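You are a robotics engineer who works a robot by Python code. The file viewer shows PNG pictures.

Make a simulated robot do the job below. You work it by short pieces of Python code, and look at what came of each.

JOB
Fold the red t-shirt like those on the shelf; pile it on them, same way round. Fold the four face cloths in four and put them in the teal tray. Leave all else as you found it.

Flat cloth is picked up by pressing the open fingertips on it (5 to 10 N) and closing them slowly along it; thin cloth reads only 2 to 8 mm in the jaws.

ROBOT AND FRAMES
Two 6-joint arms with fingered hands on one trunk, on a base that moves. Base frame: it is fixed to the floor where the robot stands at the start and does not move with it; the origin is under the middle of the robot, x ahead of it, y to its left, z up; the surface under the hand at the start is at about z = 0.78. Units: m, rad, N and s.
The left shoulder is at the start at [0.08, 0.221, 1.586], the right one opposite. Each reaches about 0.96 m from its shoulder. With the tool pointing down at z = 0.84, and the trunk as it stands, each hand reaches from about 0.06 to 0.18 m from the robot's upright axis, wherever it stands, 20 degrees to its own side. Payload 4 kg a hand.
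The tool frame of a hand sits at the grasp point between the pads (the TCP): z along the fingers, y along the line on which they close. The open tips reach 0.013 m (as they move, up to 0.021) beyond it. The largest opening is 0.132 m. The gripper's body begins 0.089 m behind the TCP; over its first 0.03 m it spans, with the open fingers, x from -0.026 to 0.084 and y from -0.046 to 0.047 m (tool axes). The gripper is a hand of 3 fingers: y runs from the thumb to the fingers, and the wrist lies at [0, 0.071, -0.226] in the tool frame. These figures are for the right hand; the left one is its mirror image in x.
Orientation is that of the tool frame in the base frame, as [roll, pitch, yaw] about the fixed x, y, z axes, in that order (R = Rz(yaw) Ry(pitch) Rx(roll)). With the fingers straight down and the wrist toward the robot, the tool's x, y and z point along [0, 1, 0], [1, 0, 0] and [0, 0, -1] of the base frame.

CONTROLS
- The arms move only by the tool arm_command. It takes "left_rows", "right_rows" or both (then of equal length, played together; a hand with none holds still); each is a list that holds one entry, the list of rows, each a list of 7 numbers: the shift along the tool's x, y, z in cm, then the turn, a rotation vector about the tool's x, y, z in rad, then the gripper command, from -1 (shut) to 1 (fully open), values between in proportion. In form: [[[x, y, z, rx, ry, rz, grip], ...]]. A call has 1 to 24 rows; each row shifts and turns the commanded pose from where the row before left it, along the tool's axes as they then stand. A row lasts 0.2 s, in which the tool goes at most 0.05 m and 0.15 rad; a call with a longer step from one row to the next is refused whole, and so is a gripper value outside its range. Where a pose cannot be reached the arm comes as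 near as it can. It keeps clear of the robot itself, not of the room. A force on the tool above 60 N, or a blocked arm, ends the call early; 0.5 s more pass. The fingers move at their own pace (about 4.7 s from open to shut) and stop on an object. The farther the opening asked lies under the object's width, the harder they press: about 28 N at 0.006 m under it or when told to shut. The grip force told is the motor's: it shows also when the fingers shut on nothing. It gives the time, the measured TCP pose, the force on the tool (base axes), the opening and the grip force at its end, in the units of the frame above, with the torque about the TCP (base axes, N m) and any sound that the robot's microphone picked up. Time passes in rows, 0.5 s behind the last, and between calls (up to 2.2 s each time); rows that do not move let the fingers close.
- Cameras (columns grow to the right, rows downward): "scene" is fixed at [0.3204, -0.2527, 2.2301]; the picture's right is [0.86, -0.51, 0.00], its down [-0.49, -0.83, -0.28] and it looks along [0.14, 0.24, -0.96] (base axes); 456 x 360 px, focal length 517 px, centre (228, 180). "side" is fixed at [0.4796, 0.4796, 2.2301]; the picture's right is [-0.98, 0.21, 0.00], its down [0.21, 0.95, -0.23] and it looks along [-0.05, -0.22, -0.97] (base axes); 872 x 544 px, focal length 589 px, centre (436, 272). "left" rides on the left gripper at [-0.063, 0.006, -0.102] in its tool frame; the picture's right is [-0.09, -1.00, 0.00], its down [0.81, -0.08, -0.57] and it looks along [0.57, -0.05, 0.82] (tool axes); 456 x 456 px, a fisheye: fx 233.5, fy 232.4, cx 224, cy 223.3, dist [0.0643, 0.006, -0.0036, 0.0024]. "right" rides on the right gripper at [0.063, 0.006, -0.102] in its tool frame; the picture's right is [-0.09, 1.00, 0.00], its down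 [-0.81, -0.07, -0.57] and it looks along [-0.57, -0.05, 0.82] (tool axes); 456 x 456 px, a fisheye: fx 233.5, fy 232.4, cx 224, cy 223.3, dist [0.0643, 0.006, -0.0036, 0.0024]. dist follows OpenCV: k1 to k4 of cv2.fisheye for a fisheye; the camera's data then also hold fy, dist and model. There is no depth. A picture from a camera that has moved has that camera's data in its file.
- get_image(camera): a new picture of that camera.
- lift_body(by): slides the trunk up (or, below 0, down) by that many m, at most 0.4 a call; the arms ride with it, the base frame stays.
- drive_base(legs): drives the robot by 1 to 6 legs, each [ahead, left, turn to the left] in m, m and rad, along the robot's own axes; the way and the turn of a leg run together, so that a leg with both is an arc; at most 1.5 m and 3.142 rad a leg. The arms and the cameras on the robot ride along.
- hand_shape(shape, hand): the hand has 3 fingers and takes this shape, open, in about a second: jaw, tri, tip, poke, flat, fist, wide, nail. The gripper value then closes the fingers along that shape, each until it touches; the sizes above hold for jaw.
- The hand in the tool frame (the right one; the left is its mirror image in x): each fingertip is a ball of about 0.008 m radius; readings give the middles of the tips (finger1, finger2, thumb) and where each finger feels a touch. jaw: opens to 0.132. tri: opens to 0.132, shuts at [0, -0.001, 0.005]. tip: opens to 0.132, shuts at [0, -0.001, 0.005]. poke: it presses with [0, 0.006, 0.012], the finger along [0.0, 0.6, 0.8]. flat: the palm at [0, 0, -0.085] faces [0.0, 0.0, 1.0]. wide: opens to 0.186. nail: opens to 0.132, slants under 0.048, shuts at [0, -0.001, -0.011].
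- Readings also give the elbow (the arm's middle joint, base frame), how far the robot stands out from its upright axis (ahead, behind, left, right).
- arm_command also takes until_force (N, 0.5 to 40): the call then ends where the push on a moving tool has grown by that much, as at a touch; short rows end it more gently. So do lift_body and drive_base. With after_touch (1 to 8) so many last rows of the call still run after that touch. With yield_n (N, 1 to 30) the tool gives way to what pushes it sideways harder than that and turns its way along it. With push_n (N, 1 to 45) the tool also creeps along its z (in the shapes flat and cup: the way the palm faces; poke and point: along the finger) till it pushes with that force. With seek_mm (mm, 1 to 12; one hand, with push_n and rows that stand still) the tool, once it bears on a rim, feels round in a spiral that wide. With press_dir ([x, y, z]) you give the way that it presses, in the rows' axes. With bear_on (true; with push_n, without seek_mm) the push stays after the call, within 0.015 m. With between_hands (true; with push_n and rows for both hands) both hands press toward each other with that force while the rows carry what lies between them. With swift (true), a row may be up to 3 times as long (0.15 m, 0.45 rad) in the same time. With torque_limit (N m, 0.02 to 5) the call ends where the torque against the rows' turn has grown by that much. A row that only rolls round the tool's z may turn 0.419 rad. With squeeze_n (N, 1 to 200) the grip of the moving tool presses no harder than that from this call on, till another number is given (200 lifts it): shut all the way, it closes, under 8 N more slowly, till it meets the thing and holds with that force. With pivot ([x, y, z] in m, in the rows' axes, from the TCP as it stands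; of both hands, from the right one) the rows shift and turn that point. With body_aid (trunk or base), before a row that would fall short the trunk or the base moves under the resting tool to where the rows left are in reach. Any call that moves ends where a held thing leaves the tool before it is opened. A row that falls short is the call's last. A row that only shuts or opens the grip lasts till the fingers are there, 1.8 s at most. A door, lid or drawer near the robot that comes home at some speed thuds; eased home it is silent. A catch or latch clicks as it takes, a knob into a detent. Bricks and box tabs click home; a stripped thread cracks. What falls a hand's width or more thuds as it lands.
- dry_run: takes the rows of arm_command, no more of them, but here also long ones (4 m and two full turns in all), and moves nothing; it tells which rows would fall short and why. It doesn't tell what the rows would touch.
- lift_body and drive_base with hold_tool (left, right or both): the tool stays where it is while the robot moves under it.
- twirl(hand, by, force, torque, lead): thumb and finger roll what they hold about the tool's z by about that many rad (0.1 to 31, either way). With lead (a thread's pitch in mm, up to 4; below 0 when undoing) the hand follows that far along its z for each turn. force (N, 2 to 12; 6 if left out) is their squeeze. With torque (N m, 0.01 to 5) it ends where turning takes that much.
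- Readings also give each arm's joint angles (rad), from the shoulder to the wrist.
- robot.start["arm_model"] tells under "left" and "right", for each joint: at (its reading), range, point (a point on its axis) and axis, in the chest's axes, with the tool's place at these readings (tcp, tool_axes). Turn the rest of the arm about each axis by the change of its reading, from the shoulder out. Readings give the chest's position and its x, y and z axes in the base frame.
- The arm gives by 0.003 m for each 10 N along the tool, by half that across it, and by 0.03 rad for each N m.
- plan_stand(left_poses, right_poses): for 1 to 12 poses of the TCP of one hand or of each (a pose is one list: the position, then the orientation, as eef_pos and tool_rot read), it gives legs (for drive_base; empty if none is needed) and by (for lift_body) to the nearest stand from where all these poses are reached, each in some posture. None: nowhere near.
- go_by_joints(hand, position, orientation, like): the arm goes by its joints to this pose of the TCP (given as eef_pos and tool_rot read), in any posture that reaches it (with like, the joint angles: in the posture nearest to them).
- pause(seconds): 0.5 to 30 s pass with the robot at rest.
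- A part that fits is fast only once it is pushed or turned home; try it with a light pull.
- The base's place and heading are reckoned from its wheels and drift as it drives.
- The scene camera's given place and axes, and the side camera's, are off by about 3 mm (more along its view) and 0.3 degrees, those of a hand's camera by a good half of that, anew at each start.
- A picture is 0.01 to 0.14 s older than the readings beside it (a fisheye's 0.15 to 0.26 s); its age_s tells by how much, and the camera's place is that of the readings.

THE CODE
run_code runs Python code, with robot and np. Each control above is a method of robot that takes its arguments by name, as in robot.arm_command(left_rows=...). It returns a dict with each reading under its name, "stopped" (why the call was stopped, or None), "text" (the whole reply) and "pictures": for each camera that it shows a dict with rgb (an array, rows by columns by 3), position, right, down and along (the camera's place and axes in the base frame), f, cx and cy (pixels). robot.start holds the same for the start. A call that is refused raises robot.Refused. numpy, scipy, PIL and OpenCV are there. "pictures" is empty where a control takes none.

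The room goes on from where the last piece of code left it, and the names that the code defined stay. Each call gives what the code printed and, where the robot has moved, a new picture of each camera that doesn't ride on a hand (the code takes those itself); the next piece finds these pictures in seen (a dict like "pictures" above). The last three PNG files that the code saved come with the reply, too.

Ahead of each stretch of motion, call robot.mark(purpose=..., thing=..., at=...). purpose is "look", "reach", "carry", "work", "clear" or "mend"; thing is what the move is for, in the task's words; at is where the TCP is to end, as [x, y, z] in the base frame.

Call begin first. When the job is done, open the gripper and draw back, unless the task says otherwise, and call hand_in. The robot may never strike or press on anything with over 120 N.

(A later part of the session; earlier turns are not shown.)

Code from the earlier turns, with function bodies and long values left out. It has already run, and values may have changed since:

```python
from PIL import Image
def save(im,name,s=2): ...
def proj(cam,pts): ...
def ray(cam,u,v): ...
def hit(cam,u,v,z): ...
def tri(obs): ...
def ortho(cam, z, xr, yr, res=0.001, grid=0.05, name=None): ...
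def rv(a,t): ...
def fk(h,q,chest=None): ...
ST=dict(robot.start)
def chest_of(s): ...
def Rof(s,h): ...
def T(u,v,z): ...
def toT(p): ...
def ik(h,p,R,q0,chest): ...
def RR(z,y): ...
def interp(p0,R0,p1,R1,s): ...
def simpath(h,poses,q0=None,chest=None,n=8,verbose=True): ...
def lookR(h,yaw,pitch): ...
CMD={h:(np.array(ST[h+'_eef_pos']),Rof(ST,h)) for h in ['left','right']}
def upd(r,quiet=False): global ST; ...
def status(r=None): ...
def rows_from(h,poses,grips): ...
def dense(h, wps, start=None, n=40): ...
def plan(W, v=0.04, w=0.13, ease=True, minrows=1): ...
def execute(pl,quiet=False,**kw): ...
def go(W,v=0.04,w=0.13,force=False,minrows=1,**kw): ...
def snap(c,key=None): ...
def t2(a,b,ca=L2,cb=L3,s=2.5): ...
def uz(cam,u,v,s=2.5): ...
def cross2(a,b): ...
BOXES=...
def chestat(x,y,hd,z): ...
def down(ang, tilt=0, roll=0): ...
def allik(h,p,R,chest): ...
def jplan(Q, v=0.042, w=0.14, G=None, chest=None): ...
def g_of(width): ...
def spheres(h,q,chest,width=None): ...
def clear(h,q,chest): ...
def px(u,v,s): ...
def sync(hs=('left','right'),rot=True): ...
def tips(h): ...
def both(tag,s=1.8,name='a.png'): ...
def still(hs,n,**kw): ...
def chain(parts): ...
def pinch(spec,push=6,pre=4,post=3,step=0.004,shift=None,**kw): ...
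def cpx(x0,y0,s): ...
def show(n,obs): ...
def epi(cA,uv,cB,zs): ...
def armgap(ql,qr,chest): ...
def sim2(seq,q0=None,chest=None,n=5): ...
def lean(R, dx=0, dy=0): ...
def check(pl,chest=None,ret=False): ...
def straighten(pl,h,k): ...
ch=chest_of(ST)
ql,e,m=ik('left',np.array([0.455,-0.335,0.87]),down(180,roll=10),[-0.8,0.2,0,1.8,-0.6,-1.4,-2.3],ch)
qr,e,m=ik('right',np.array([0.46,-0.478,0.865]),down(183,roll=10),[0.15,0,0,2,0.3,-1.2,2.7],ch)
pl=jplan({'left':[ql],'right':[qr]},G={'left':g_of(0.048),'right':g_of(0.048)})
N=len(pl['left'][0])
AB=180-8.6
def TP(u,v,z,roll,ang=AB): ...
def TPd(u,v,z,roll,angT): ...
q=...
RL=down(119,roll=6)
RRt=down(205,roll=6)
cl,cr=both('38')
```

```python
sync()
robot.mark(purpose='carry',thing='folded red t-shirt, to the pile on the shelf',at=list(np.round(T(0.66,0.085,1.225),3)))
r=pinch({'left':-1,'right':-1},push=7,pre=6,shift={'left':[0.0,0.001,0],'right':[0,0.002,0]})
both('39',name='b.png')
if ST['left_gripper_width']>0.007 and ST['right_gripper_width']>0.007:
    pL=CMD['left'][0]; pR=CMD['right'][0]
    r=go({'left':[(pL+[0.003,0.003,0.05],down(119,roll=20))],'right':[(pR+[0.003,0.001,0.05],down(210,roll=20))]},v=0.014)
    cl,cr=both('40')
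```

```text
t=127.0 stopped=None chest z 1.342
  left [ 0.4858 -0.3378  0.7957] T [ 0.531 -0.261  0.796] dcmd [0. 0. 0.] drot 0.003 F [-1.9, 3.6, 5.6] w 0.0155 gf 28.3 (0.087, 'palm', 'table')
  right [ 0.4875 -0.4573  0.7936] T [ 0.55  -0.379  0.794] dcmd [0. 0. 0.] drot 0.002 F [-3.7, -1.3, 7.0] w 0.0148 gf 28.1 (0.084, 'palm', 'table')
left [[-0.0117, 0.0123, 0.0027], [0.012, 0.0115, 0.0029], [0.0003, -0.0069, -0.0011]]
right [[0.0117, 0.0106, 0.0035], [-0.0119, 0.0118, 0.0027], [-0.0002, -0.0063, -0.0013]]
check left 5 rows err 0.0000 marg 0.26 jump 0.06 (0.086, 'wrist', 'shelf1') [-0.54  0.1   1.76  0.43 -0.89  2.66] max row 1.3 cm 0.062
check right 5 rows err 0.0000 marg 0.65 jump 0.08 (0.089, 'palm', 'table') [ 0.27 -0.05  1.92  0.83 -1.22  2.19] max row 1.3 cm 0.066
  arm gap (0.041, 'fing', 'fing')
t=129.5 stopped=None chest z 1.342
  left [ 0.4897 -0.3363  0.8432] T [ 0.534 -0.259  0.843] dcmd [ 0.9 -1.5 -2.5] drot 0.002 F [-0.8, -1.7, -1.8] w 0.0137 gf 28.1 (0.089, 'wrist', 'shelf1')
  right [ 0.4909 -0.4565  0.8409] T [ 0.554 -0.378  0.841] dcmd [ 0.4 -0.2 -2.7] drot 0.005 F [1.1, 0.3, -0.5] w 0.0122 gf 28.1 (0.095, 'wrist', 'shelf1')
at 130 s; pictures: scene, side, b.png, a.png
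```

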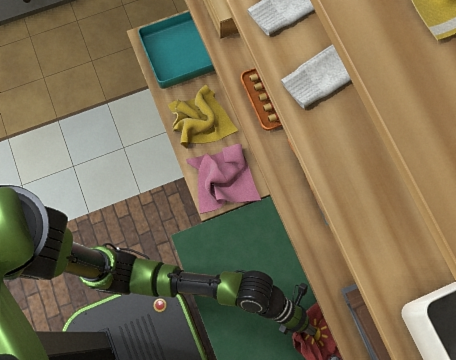

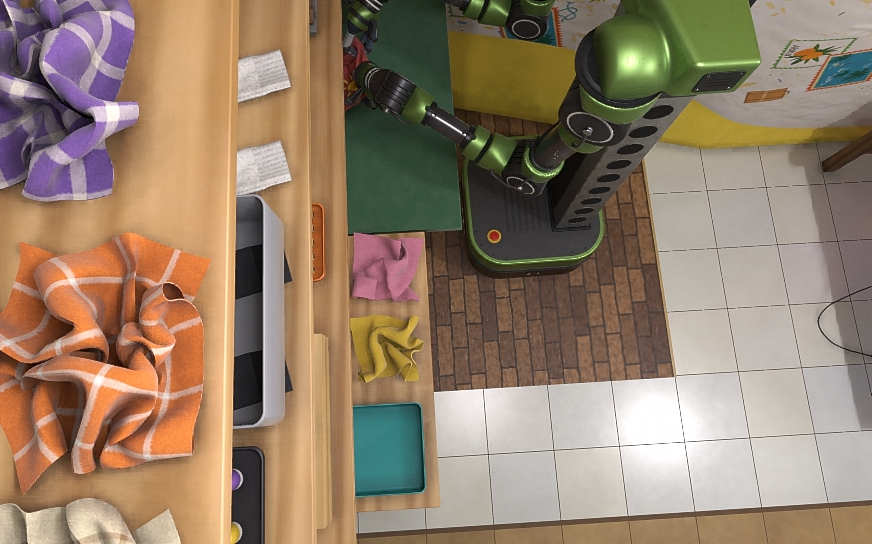

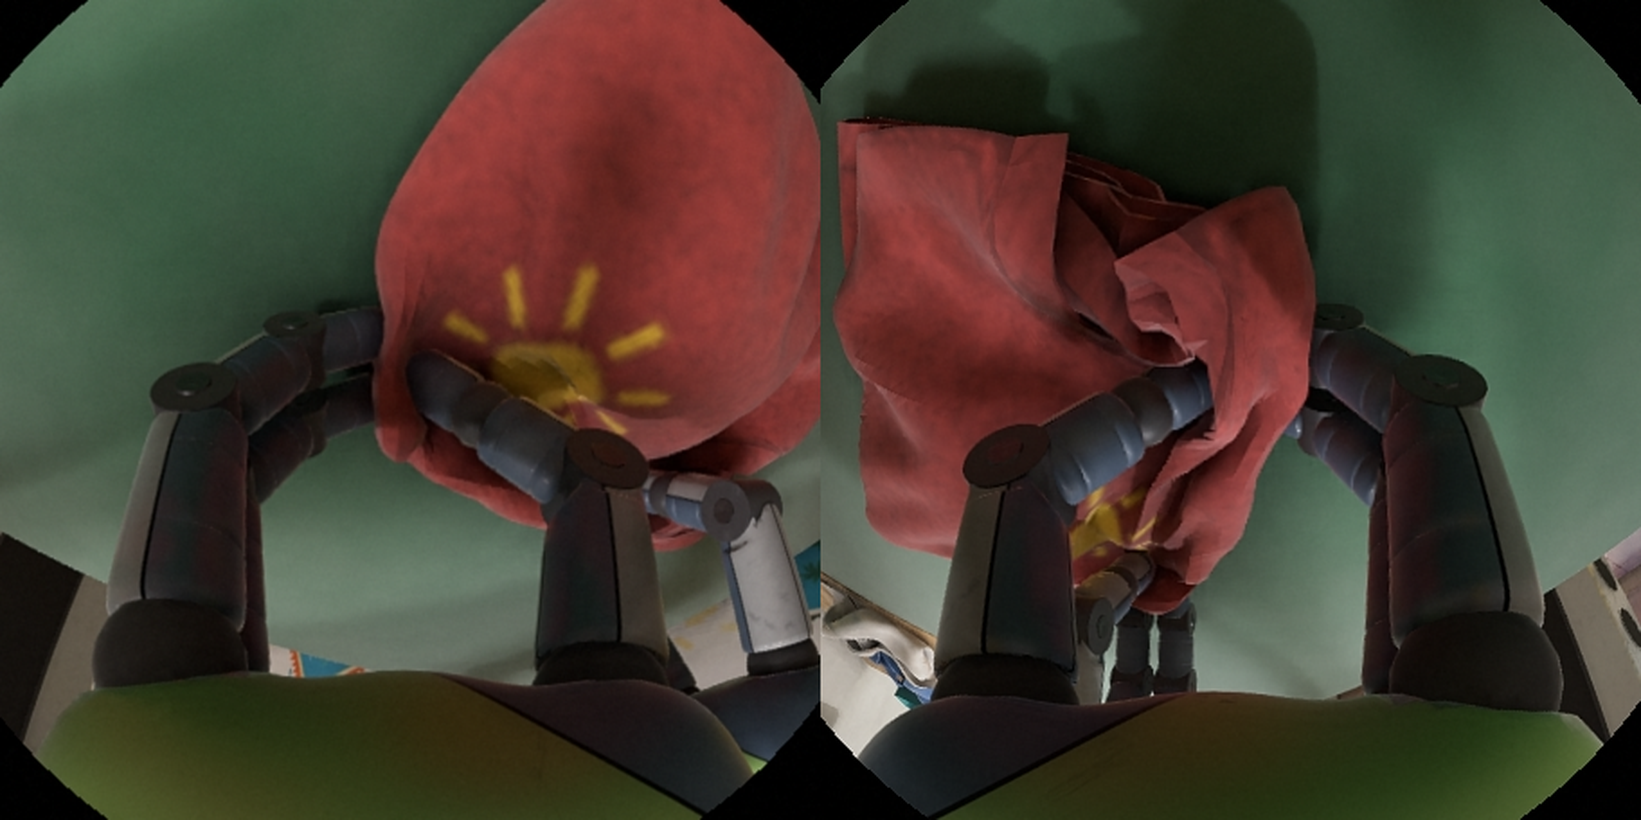

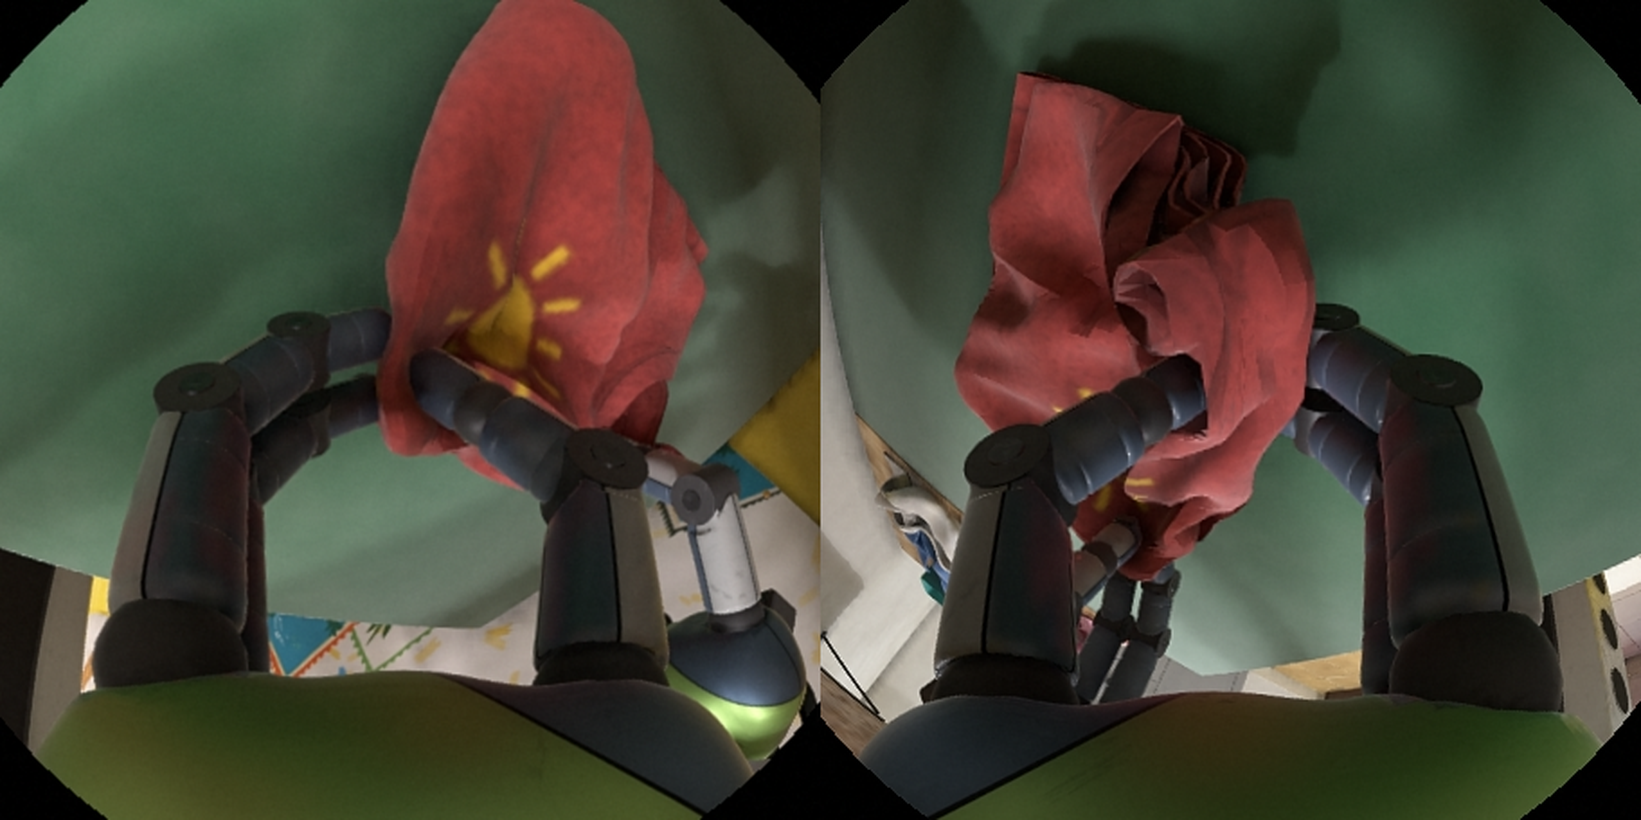

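```python
sync()
r=go({'left':[([0.485,-0.31,0.91],down(120,roll=28)),TPd(0.505,-0.17,0.975,33,133)],
      'right':[([0.487,-0.443,0.91],down(214,roll=28)),TPd(0.505,-0.306,0.975,33,226)]},v=0.025)
cl,cr=both('41')
D=snap('side');S=snap('scene')
save(np.hstack([D['rgb'][0:150,335:455],S['rgb'][210:360,215:335]]),'c.png',6)
```

```text
check left 8 rows err 0.0000 marg 0.31 jump 0.08 (0.065, 'cam', 'shelf1') [-0.35 -0.09  2.26  0.55 -1.01  2.67] max row 2.4 cm 0.048
check right 8 rows err 0.0000 marg 0.26 jump 0.06 (0.066, 'cam', 'shelf1') [ 0.23 -0.14  2.31  1.   -1.31  2.33] max row 2.4 cm 0.052
  arm gap (0.058, 'fing', 'fing')
t=132.3 stopped=None chest z 1.342
  left [ 0.4738 -0.2432  0.9747] T [ 0.505 -0.17   0.975] dcmd [-0.1  0.4 -0.3] drot 0.005 F [-1.6, -3.1, -2.2] w 0.013 gf 28.2 (0.065, 'cam', 'shelf1')
  right [ 0.454  -0.377   0.9739] T [ 0.505 -0.305  0.974] dcmd [ 0.4  1.1 -1.1] drot 0.005 F [1.8, 1.7, -0.4] w 0.0119 gf 28.1 (0.067, 'cam', 'shelf1')
at 133 s; pictures: scene, side, a.png, c.png
```

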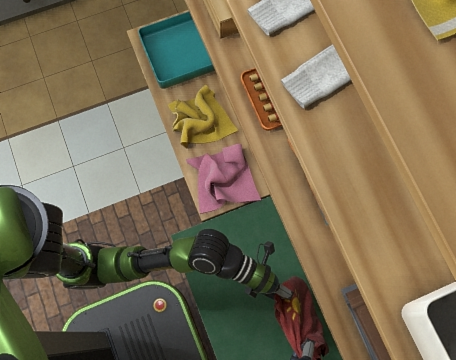

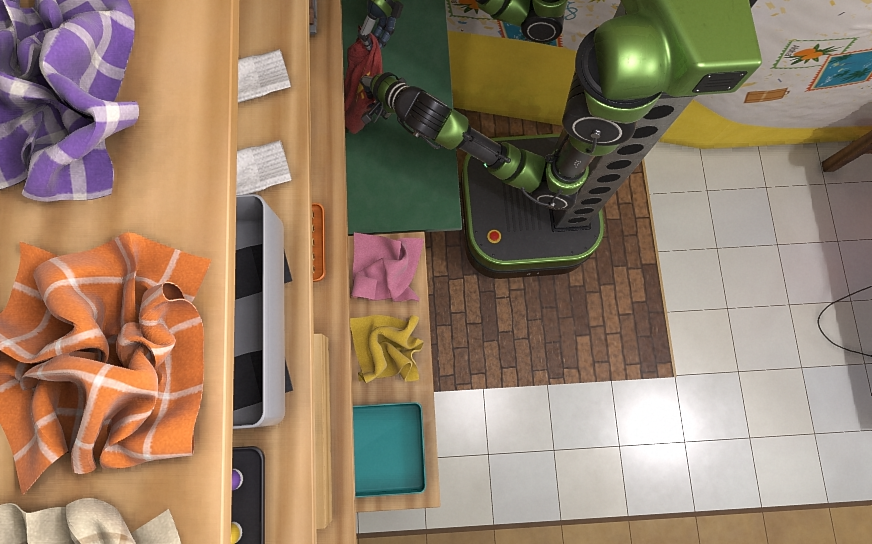

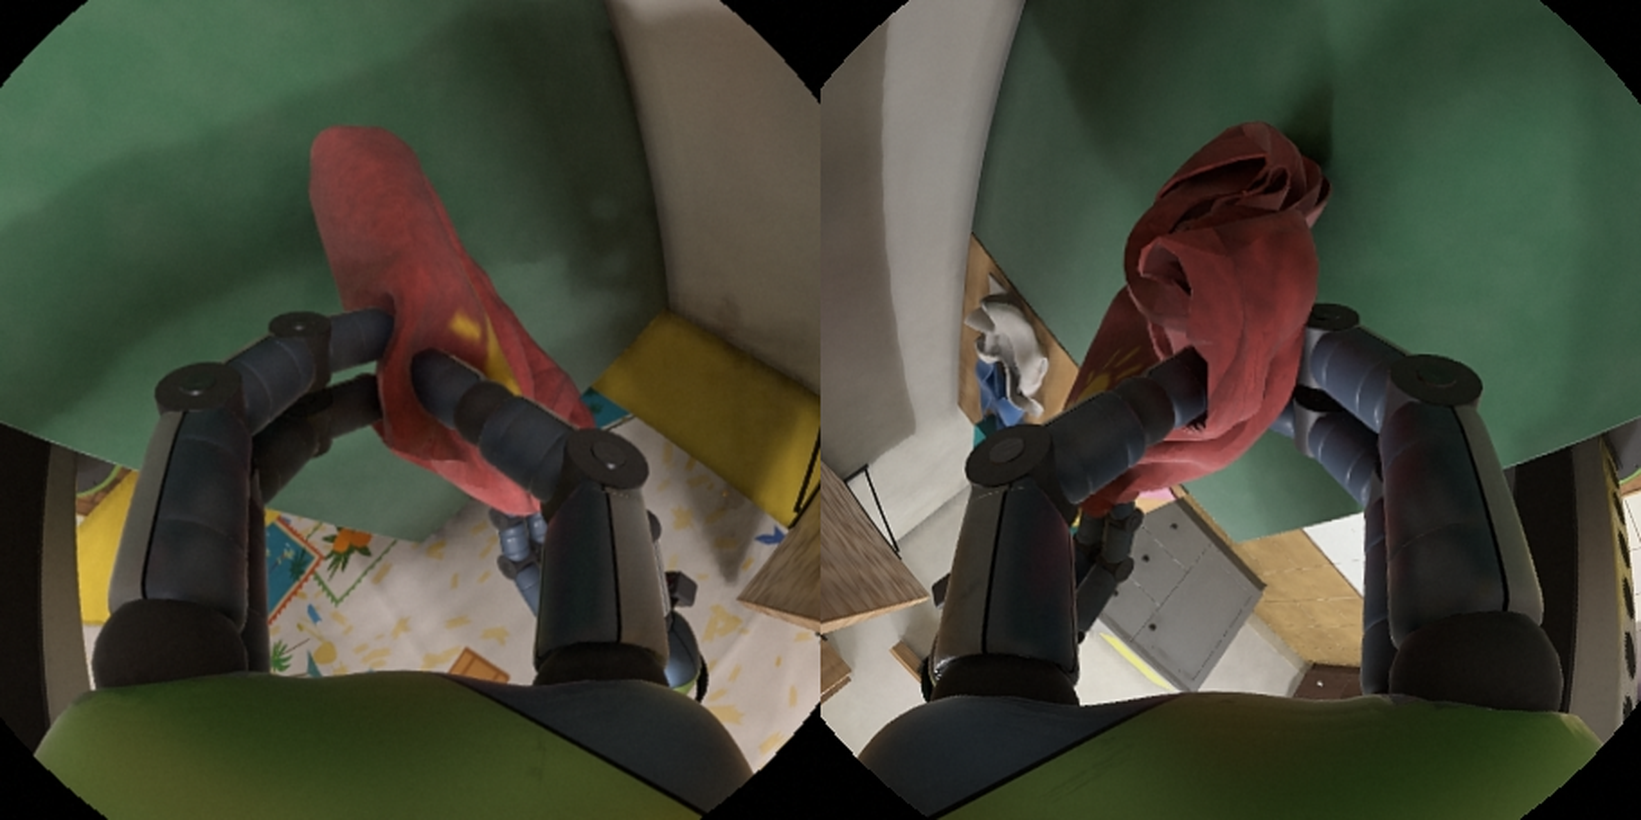

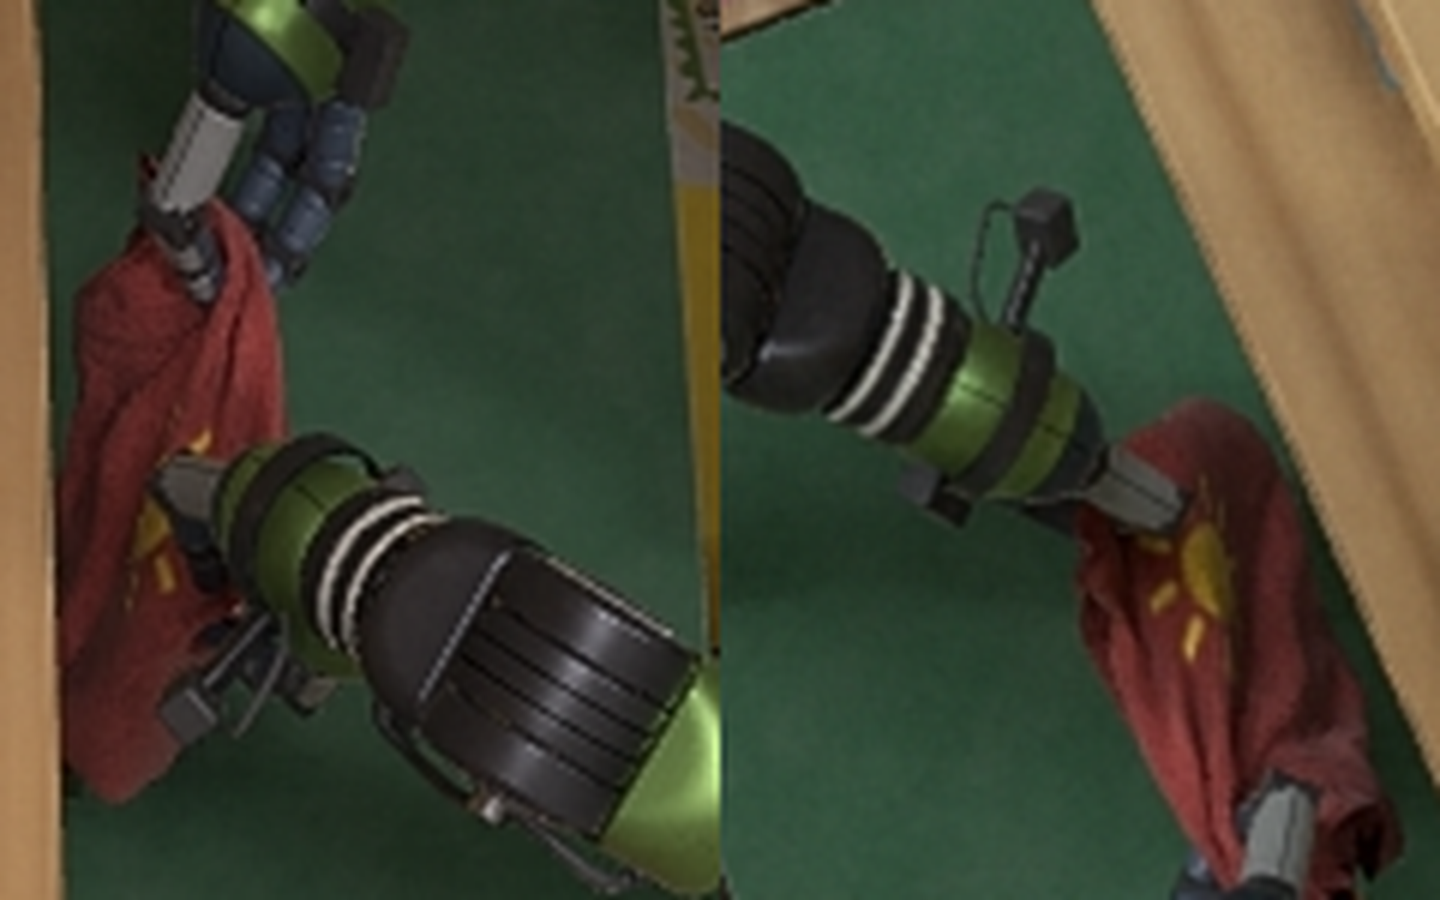

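```python
save(cl['rgb'][50:300,140:360],'a.png',4)
save(cr['rgb'][50:300,120:320],'b.png',4)
d_=cpx(335,0,6); s_=cpx(215-120,210,6)
X=show('bottom left',[(cl,*px(345,127,1.8)),(S,*s_(1195,400)),(D,*d_(110,802))]); print(toT(X))
X=show('bottom left2',[(cl,*px(345,127,1.8)),(D,*d_(110,802))]); print(toT(X))
for z in [0.79,0.81,0.83,0.85]: print(z,np.round(toT(hit(cr,*px(1262-820.8,123,1.8),z)),3),np.round(toT(hit(cr,*px(1330-820.8,185,1.8),z)),3),np.round(toT(hit(S,*s_(1400,850),z)),3),np.round(toT(hit(cl,*px(345,127,1.8),z)),3))
```

```text
bottom left [ 0.539 -0.224  0.875] [array([-6.7,  1.2]), array([ 1.6, -0.9]), array([ 0.1, -1.5])]
[ 0.5667972  -0.14100906  0.87542125]
bottom left2 [ 0.542 -0.226  0.873] [array([-4.7, -0.6]), array([-1. , -1.3])]
[ 0.56982712 -0.14195597  0.87283521]
0.79 [ 0.613 -0.297  0.79 ] [ 0.552 -0.301  0.79 ] [ 0.58  -0.351  0.79 ] [ 0.601 -0.173  0.79 ]
0.81 [ 0.606 -0.304  0.81 ] [ 0.549 -0.308  0.81 ] [ 0.577 -0.349  0.81 ] [ 0.594 -0.166  0.81 ]
0.83 [ 0.598 -0.312  0.83 ] [ 0.546 -0.315  0.83 ] [ 0.574 -0.347  0.83 ] [ 0.587 -0.16   0.83 ]
0.85 [ 0.59  -0.319  0.85 ] [ 0.542 -0.322  0.85 ] [ 0.57  -0.345  0.85 ] [ 0.58  -0.153  0.85 ]
at 133 s; pictures: a.png, b.png
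```

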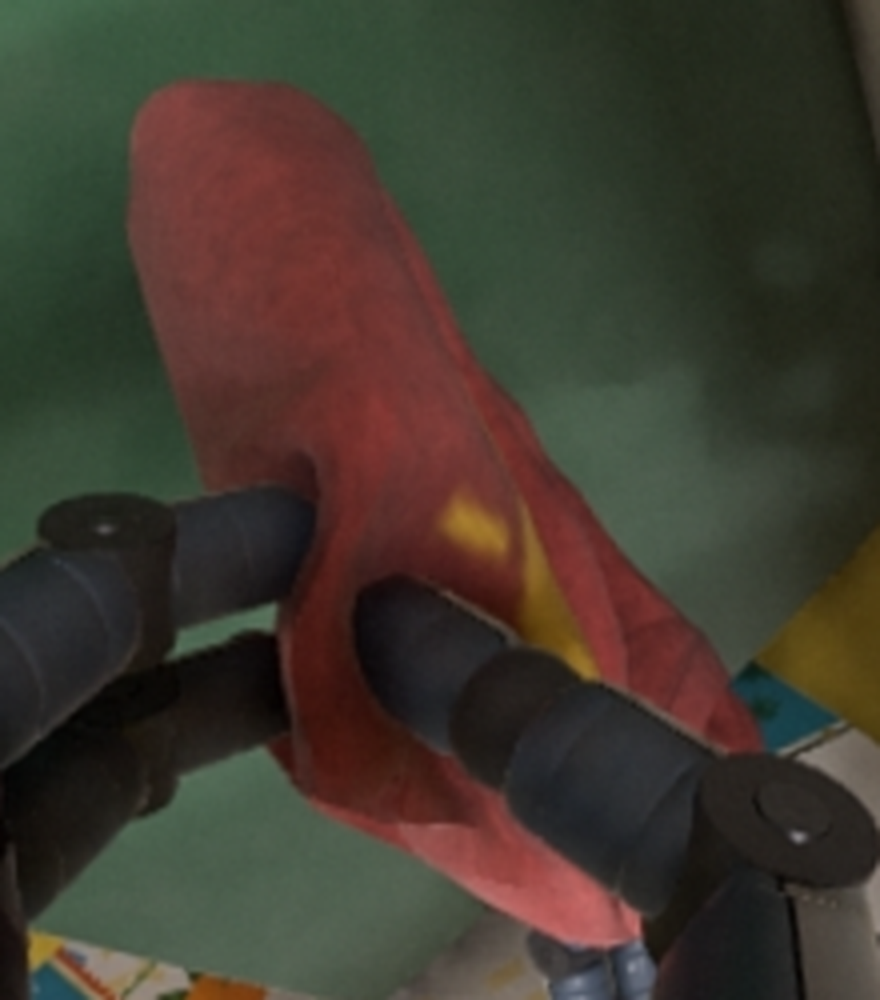

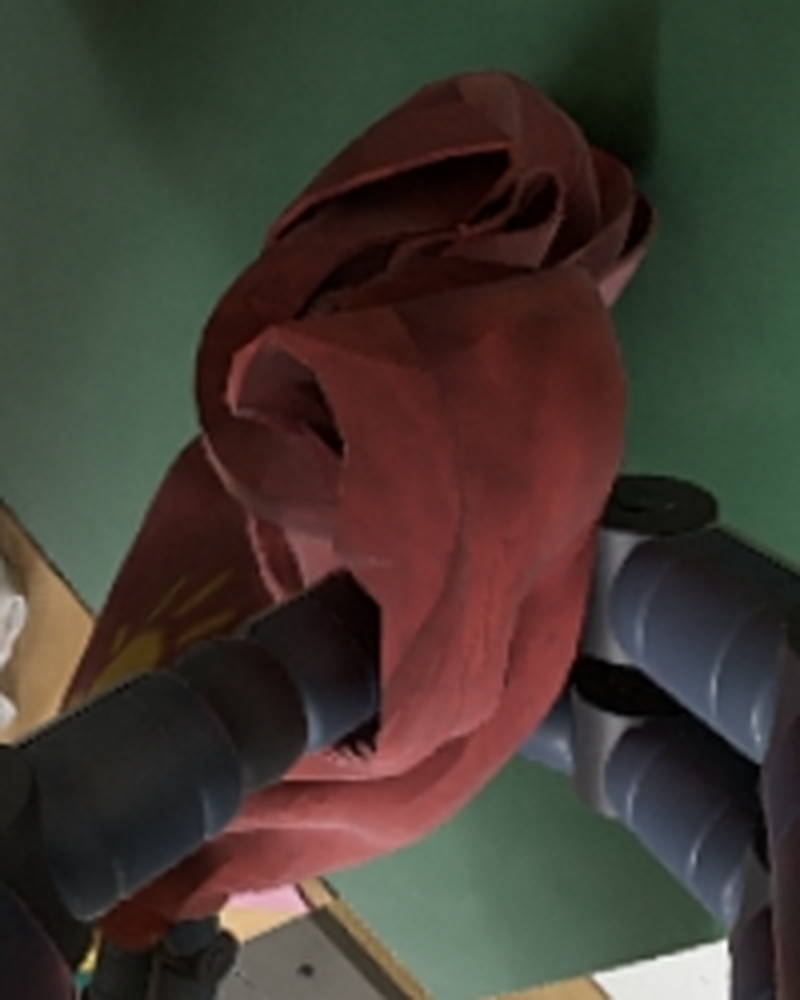

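```python
sync()
ch=chest_of(ST); ch2=(ch[0]+[0,0,0.244],ch[1])
W1={'left':[TPd(0.462,-0.085,0.985,20,133)],'right':[TPd(0.462,-0.217,0.985,20,227)]}
ok,Q=check(plan(W1),ret=True)
def pair(u,vc,z,roll,aL=135,aR=225,sep=0.131): return {'left':TPd(u,vc+sep/2,z,roll,aL),'right':TPd(u,vc-sep/2,z,roll,aR)}
sim2([pair(0.462,-0.151,1.229,20,133,227),pair(0.47,-0.09,1.31,28,132,229),pair(0.50,-0.03,1.36,45,132,229),pair(0.58,0.01,1.36,60,136,226),pair(0.69,0.025,1.335,60,136,224),
      pair(0.70,0.025,1.29,55,135,223),pair(0.663,0.025,1.228,32,130,222,0.124)],Q,ch2);
```

```text
check left 4 rows err 0.0000 marg 0.15 jump 0.14 (0.063, 'cam', 'shelf1') [-0.18 -0.09  2.42  0.56 -1.42  2.68] max row 3.2 cm 0.075
check right 4 rows err 0.0000 marg 0.13 jump 0.15 (0.063, 'cam', 'shelf1') [-0.18 -0.1   2.43  0.54 -1.4   2.7 ] max row 3.3 cm 0.075
  arm gap (0.064, 'fing', 'fing')
err 0.0000 marg 0.13 jump 0.00 (0.085, 'tip', 'shelf1', 'left') (0.063, 'fing', 'fing') [-0.18 -0.09  2.42  0.56 -1.42  2.68] [-0.19 -0.1   2.43  0.54 -1.4   2.7 ]
err 0.0000 marg 0.04 jump 0.06 (0.077, 'cam', 'shelf2', 'right') (0.065, 'fing', 'fing') [ 0.12  0.03  2.53  0.87 -1.59  2.67] [-0.33  0.05  2.5   0.48 -1.43  2.86]
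err 0.0000 marg 0.05 jump 0.09 (0.046, 'cam', 'shelf2', 'right') (0.079, 'fing', 'fing') [ 0.42  0.08  2.44  1.28 -1.47  2.54] [-0.41  0.07  2.45  0.48 -1.09  2.87]
err 0.0000 marg 0.16 jump 0.10 (0.031, 'palm', 'shelf2', 'right') (0.083, 'tip', 'tip') [ 0.47  0.12  2.16  1.5  -1.22  2.27] [-0.43  0.1   2.18  0.63 -0.62  2.67]
err 0.0000 marg 0.37 jump 0.08 (0.026, 'wrist', 'shelf2', 'left') (0.086, 'tip', 'tip') [ 0.39  0.34  1.77  1.52 -1.14  2.09] [-0.37  0.31  1.81  0.84 -0.51  2.44]
err 0.0000 marg 0.56 jump 0.02 (0.038, 'wrist', 'shelf2', 'left') (0.085, 'tip', 'tip') [ 0.37  0.35  1.68  1.47 -1.18  2.03] [-0.38  0.32  1.72  0.8  -0.51  2.45]
err 0.0000 marg 0.17 jump 0.14 (0.003, 'tip', 'pile', 'left') (0.073, 'fing', 'fing') [ 0.32  0.36  1.72  1.11 -1.43  2.17] [-0.45  0.36  1.71  0.34 -0.86  2.83]
at 133 s; pictures: none, as the robot has not moved
```

```python
r=go(W1,v=0.03)
if not r['stopped']:
    r=robot.lift_body(by=0.244); upd(r,quiet=True); sync(); status()
    cl,cr=both('42')
    def seqW(seq): return {h:[w[h] for w in seq] for h in seq[0]}
    W=seqW([pair(0.472,-0.09,1.31,28,132,229),pair(0.50,-0.03,1.36,45,132,229),pair(0.57,0.015,1.358,59,136,226)])
    pl=plan(W,v=0.028); ok=check(pl)
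    r=robot.dry_run(left_rows=[rows_from('left',*pl['left'])],right_rows=[rows_from('right',*pl['right'])]); print(r['text'])
```

```text
check left 5 rows err 0.0000 marg 0.15 jump 0.10 (0.063, 'cam', 'shelf1') [-0.18 -0.09  2.42  0.56 -1.42  2.68] max row 2.4 cm 0.056
check right 5 rows err 0.0000 marg 0.13 jump 0.12 (0.063, 'cam', 'shelf1') [-0.18 -0.1   2.43  0.54 -1.4   2.7 ] max row 2.5 cm 0.056
  arm gap (0.064, 'fing', 'fing')
t=135.1 stopped=None chest z 1.342
  left [ 0.4433 -0.1539  0.9848] T [ 0.461 -0.086  0.985] dcmd [-0.8 -0.8 -0.2] drot 0.009 F [-1.1, -1.9, -1.9] w 0.013 gf 27.8 (0.068, 'cam', 'shelf1')
  right [ 0.4243 -0.2846  0.9847] T [ 0.462 -0.218  0.985] dcmd [-0.1 -1.  -0.3] drot 0.008 F [1.0, 0.9, 0.1] w 0.0115 gf 27.8 (0.067, 'cam', 'shelf1')
t=138.8 stopped=None chest z 1.586
  left [ 0.4438 -0.1542  1.228 ] T [ 0.462 -0.086  1.228] dcmd [0. 0. 0.] drot 0.000 F [-1.2, -1.5, -2.1] w 0.013 gf 28.2 (0.087, 'tip', 'shelf1')
  right [ 0.4247 -0.2849  1.2276] T [ 0.463 -0.218  1.228] dcmd [0. 0. 0.] drot 0.000 F [0.9, 1.0, -0.1] w 0.0115 gf 27.8 (0.086, 'tip', 'shelf1')
check left 11 rows err 0.0000 marg 0.05 jump 0.14 (0.038, 'palm', 'shelf2') [ 0.49  0.11  2.18  1.49 -1.24  2.28] max row 2.7 cm 0.097
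check right 11 rows err 0.0000 marg 0.08 jump 0.15 (0.036, 'palm', 'shelf2') [-0.46  0.09  2.2   0.57 -0.64  2.72] max row 2.7 cm 0.097
  arm gap (0.065, 'fing', 'fing')
every row is in reach
left fingertips at the last pose, as now bent (base frame): [[0.584, 0.003, 1.348], [0.565, -0.012, 1.349], [0.578, -0.01, 1.366]]
right fingertips at the last pose, as now bent (base frame): [[0.56, -0.145, 1.349], [0.546, -0.126, 1.349], [0.556, -0.134, 1.365]]
at 140 s; pictures: scene, side, a.png
```

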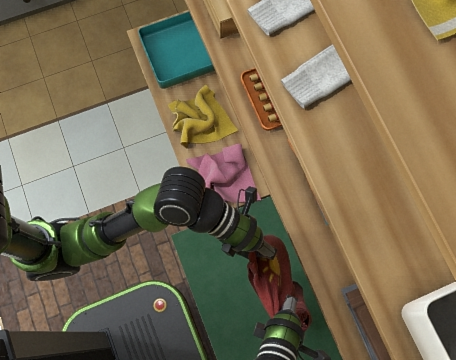

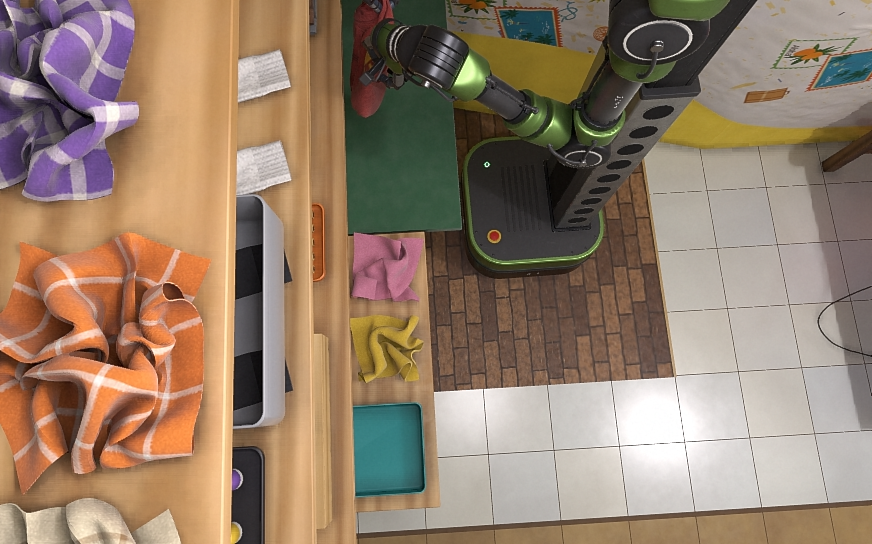

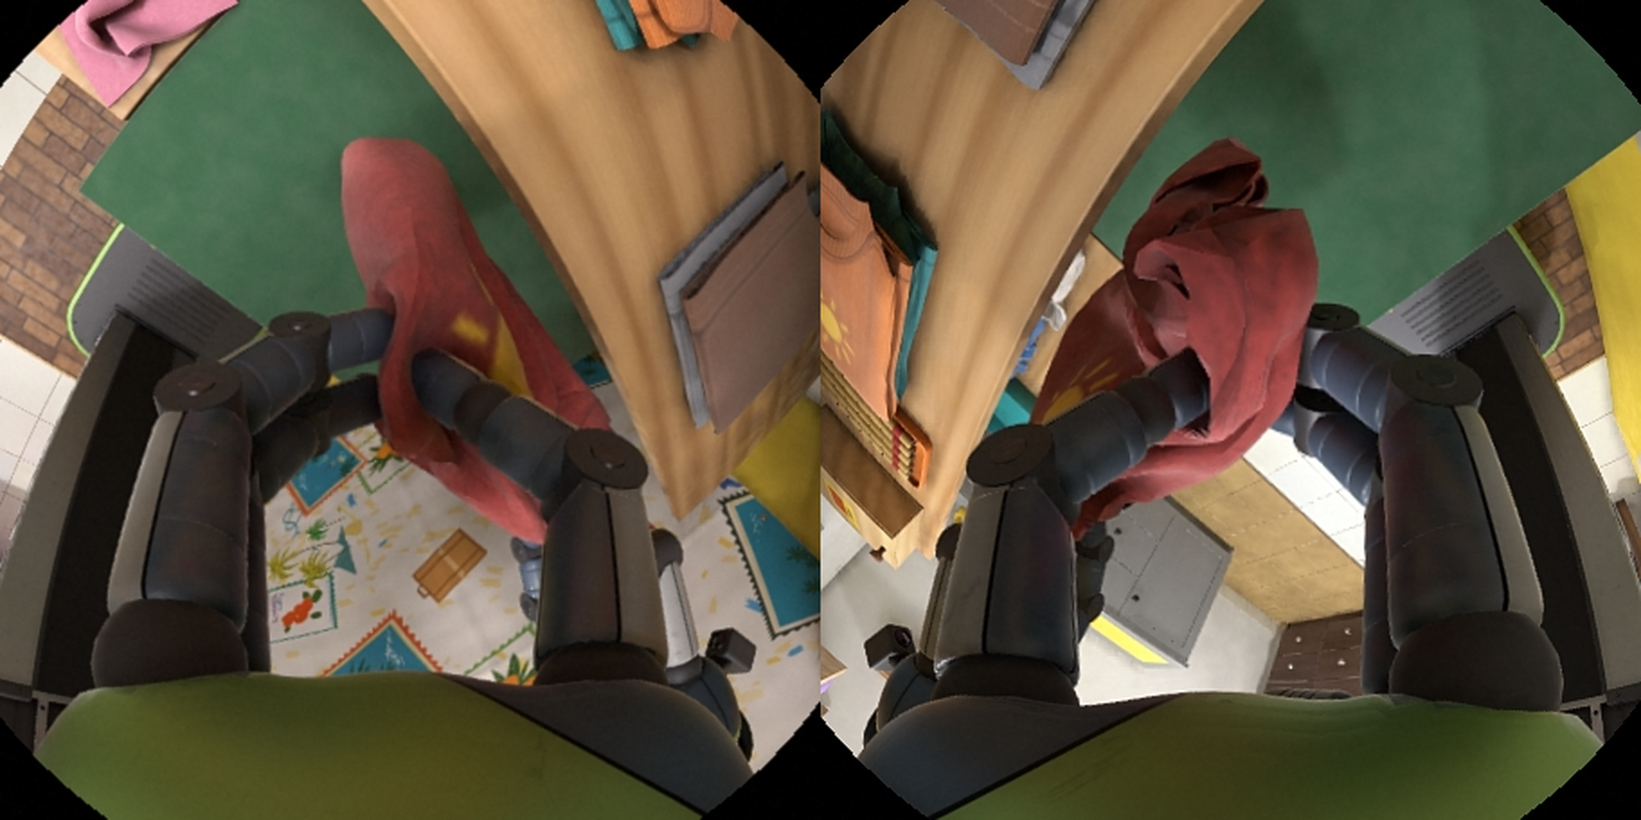

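```python
r=execute(pl)
cl,cr=both('43')
D=snap('side');S=snap('scene')
save(np.hstack([D['rgb'][20:220,290:440],S['rgb'][110:310,220:370]]),'c.png',5)
```

```text
t=145.4 stopped=None chest z 1.586
  left [ 0.5759 -0.0061  1.3593] T [0.57  0.08  1.359] dcmd [ 0.3 -0.5  1.3] drot 0.007 F [-2.6, -4.2, -2.5] w 0.013 gf 28.3 (0.037, 'palm', 'shelf2')
  right [ 0.5544 -0.1342  1.3595] T [ 0.568 -0.05   1.36 ] dcmd [-1.6  1.   1.5] drot 0.006 F [2.4, 2.0, 0.2] w 0.0108 gf 28.4 (0.037, 'palm', 'shelf2')
at 145 s; pictures: scene, side, a.png, c.png
```

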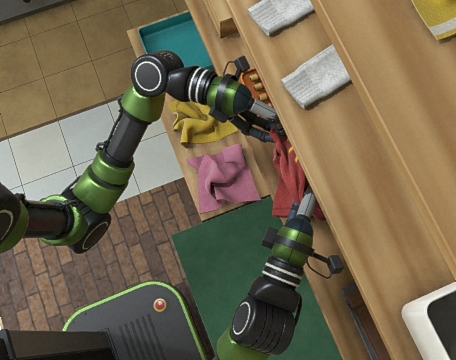

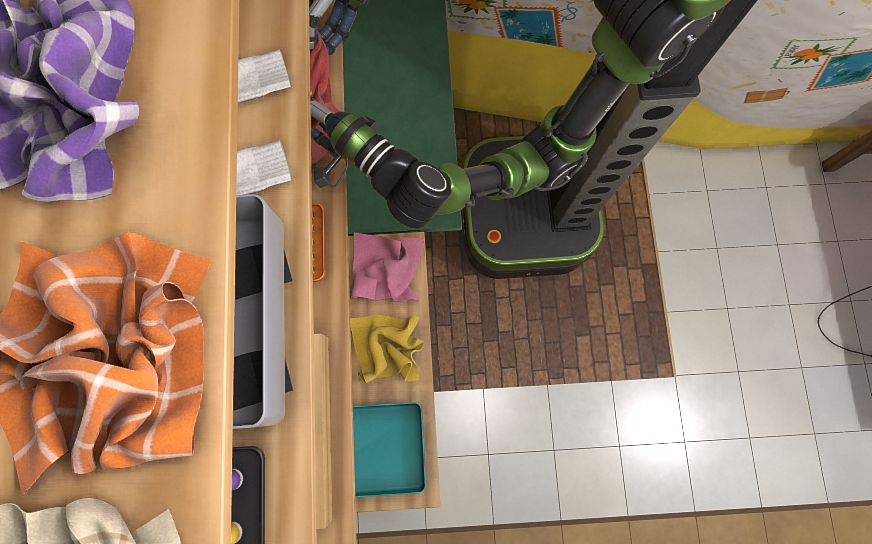

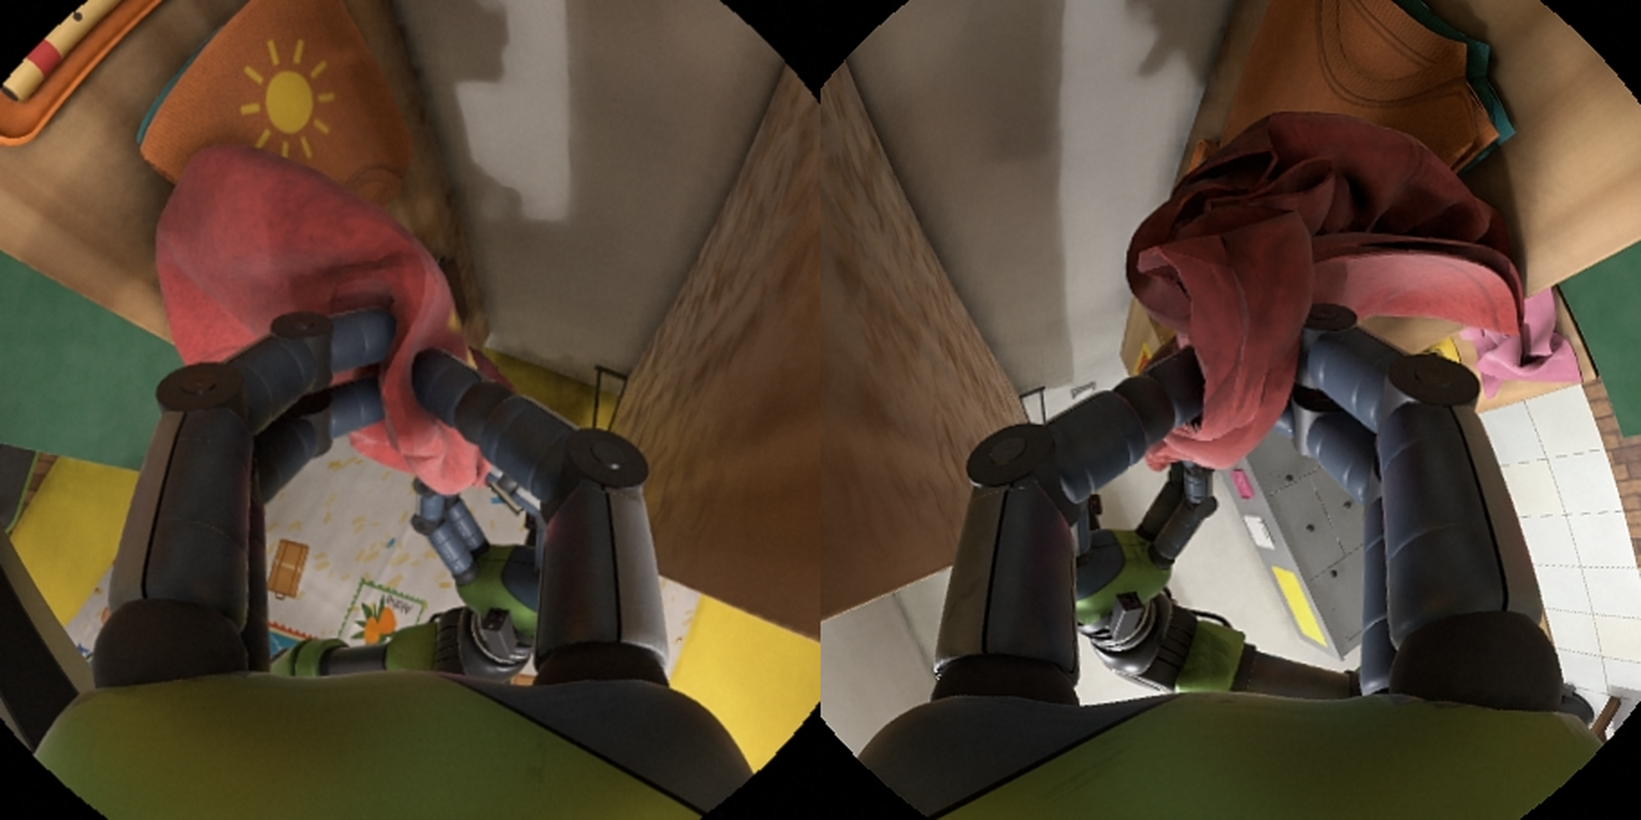

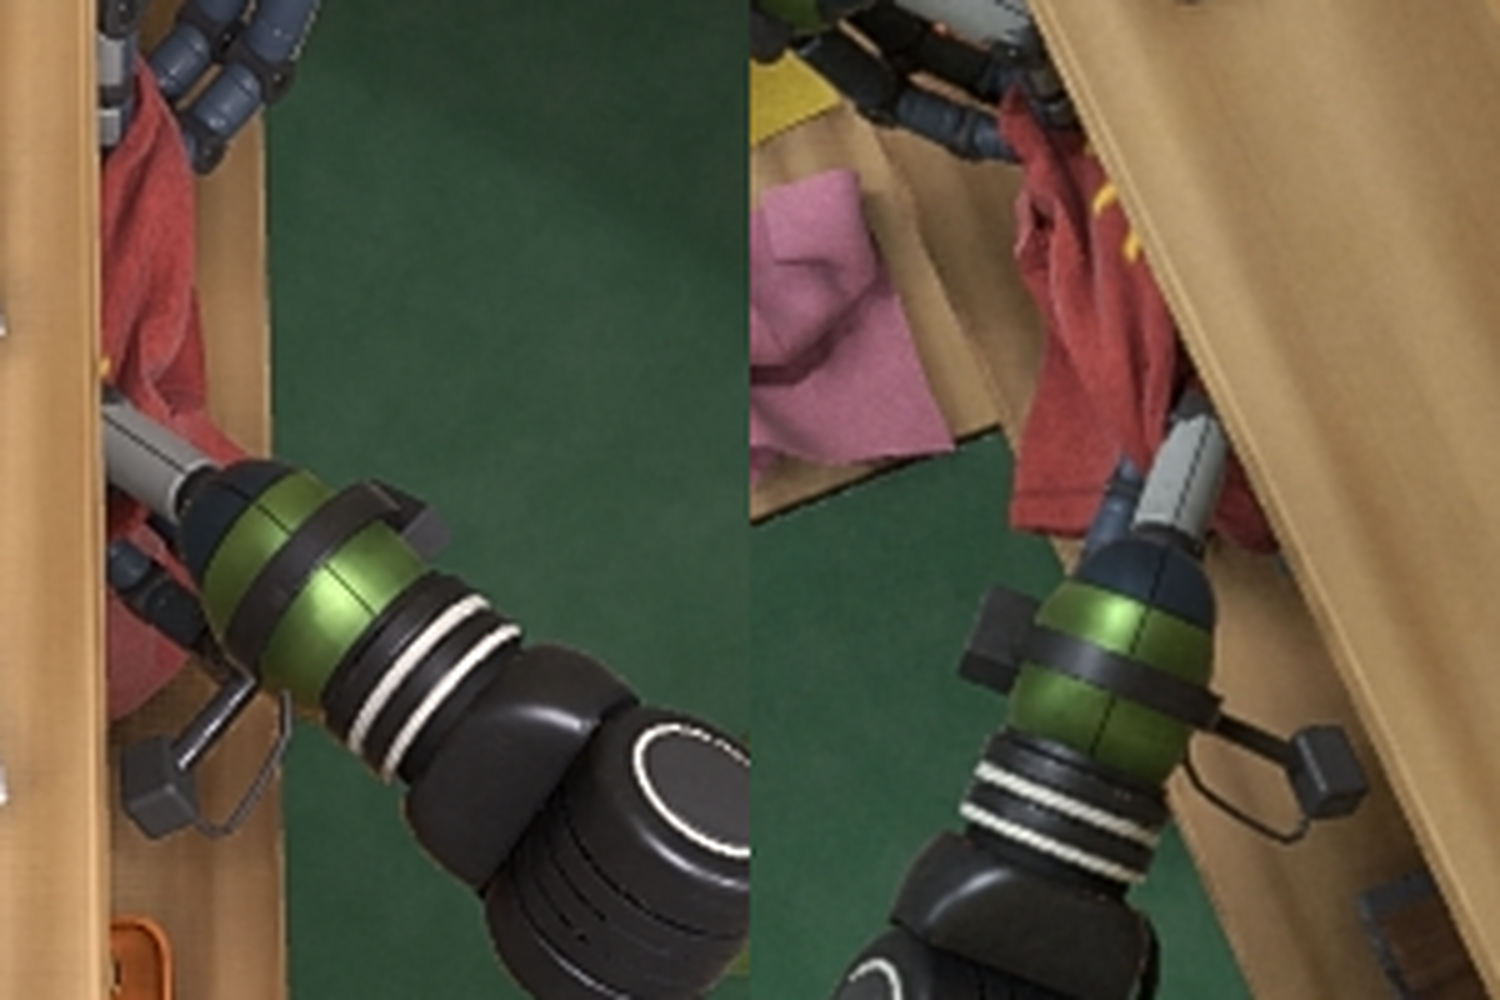

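```python
save(np.clip(cr['rgb'][30:290,150:440]*1.5,0,255),'a.png',4.5)
save(np.clip(cl['rgb'][50:300,60:320]*1.3,0,255),'b.png',4.5)
s_=cpx(220-150,110,5); d_=cpx(290,20,5)
X=show('hem near corner',[(cr,*px(1521-820.8,345,1.8)),(S,*s_(1013,527))]); print(toT(X))
save(np.clip(S['rgb'][120:240,255:335]*1.2,0,255),'c.png',9)
```

```text
hem near corner [ 0.518 -0.1    1.162] [array([-0.4, -0.2]), array([-0.1,  0.2])]
[ 0.52703519 -0.02098568  1.1622364 ]
at 145 s; pictures: a.png, b.png, c.png
```

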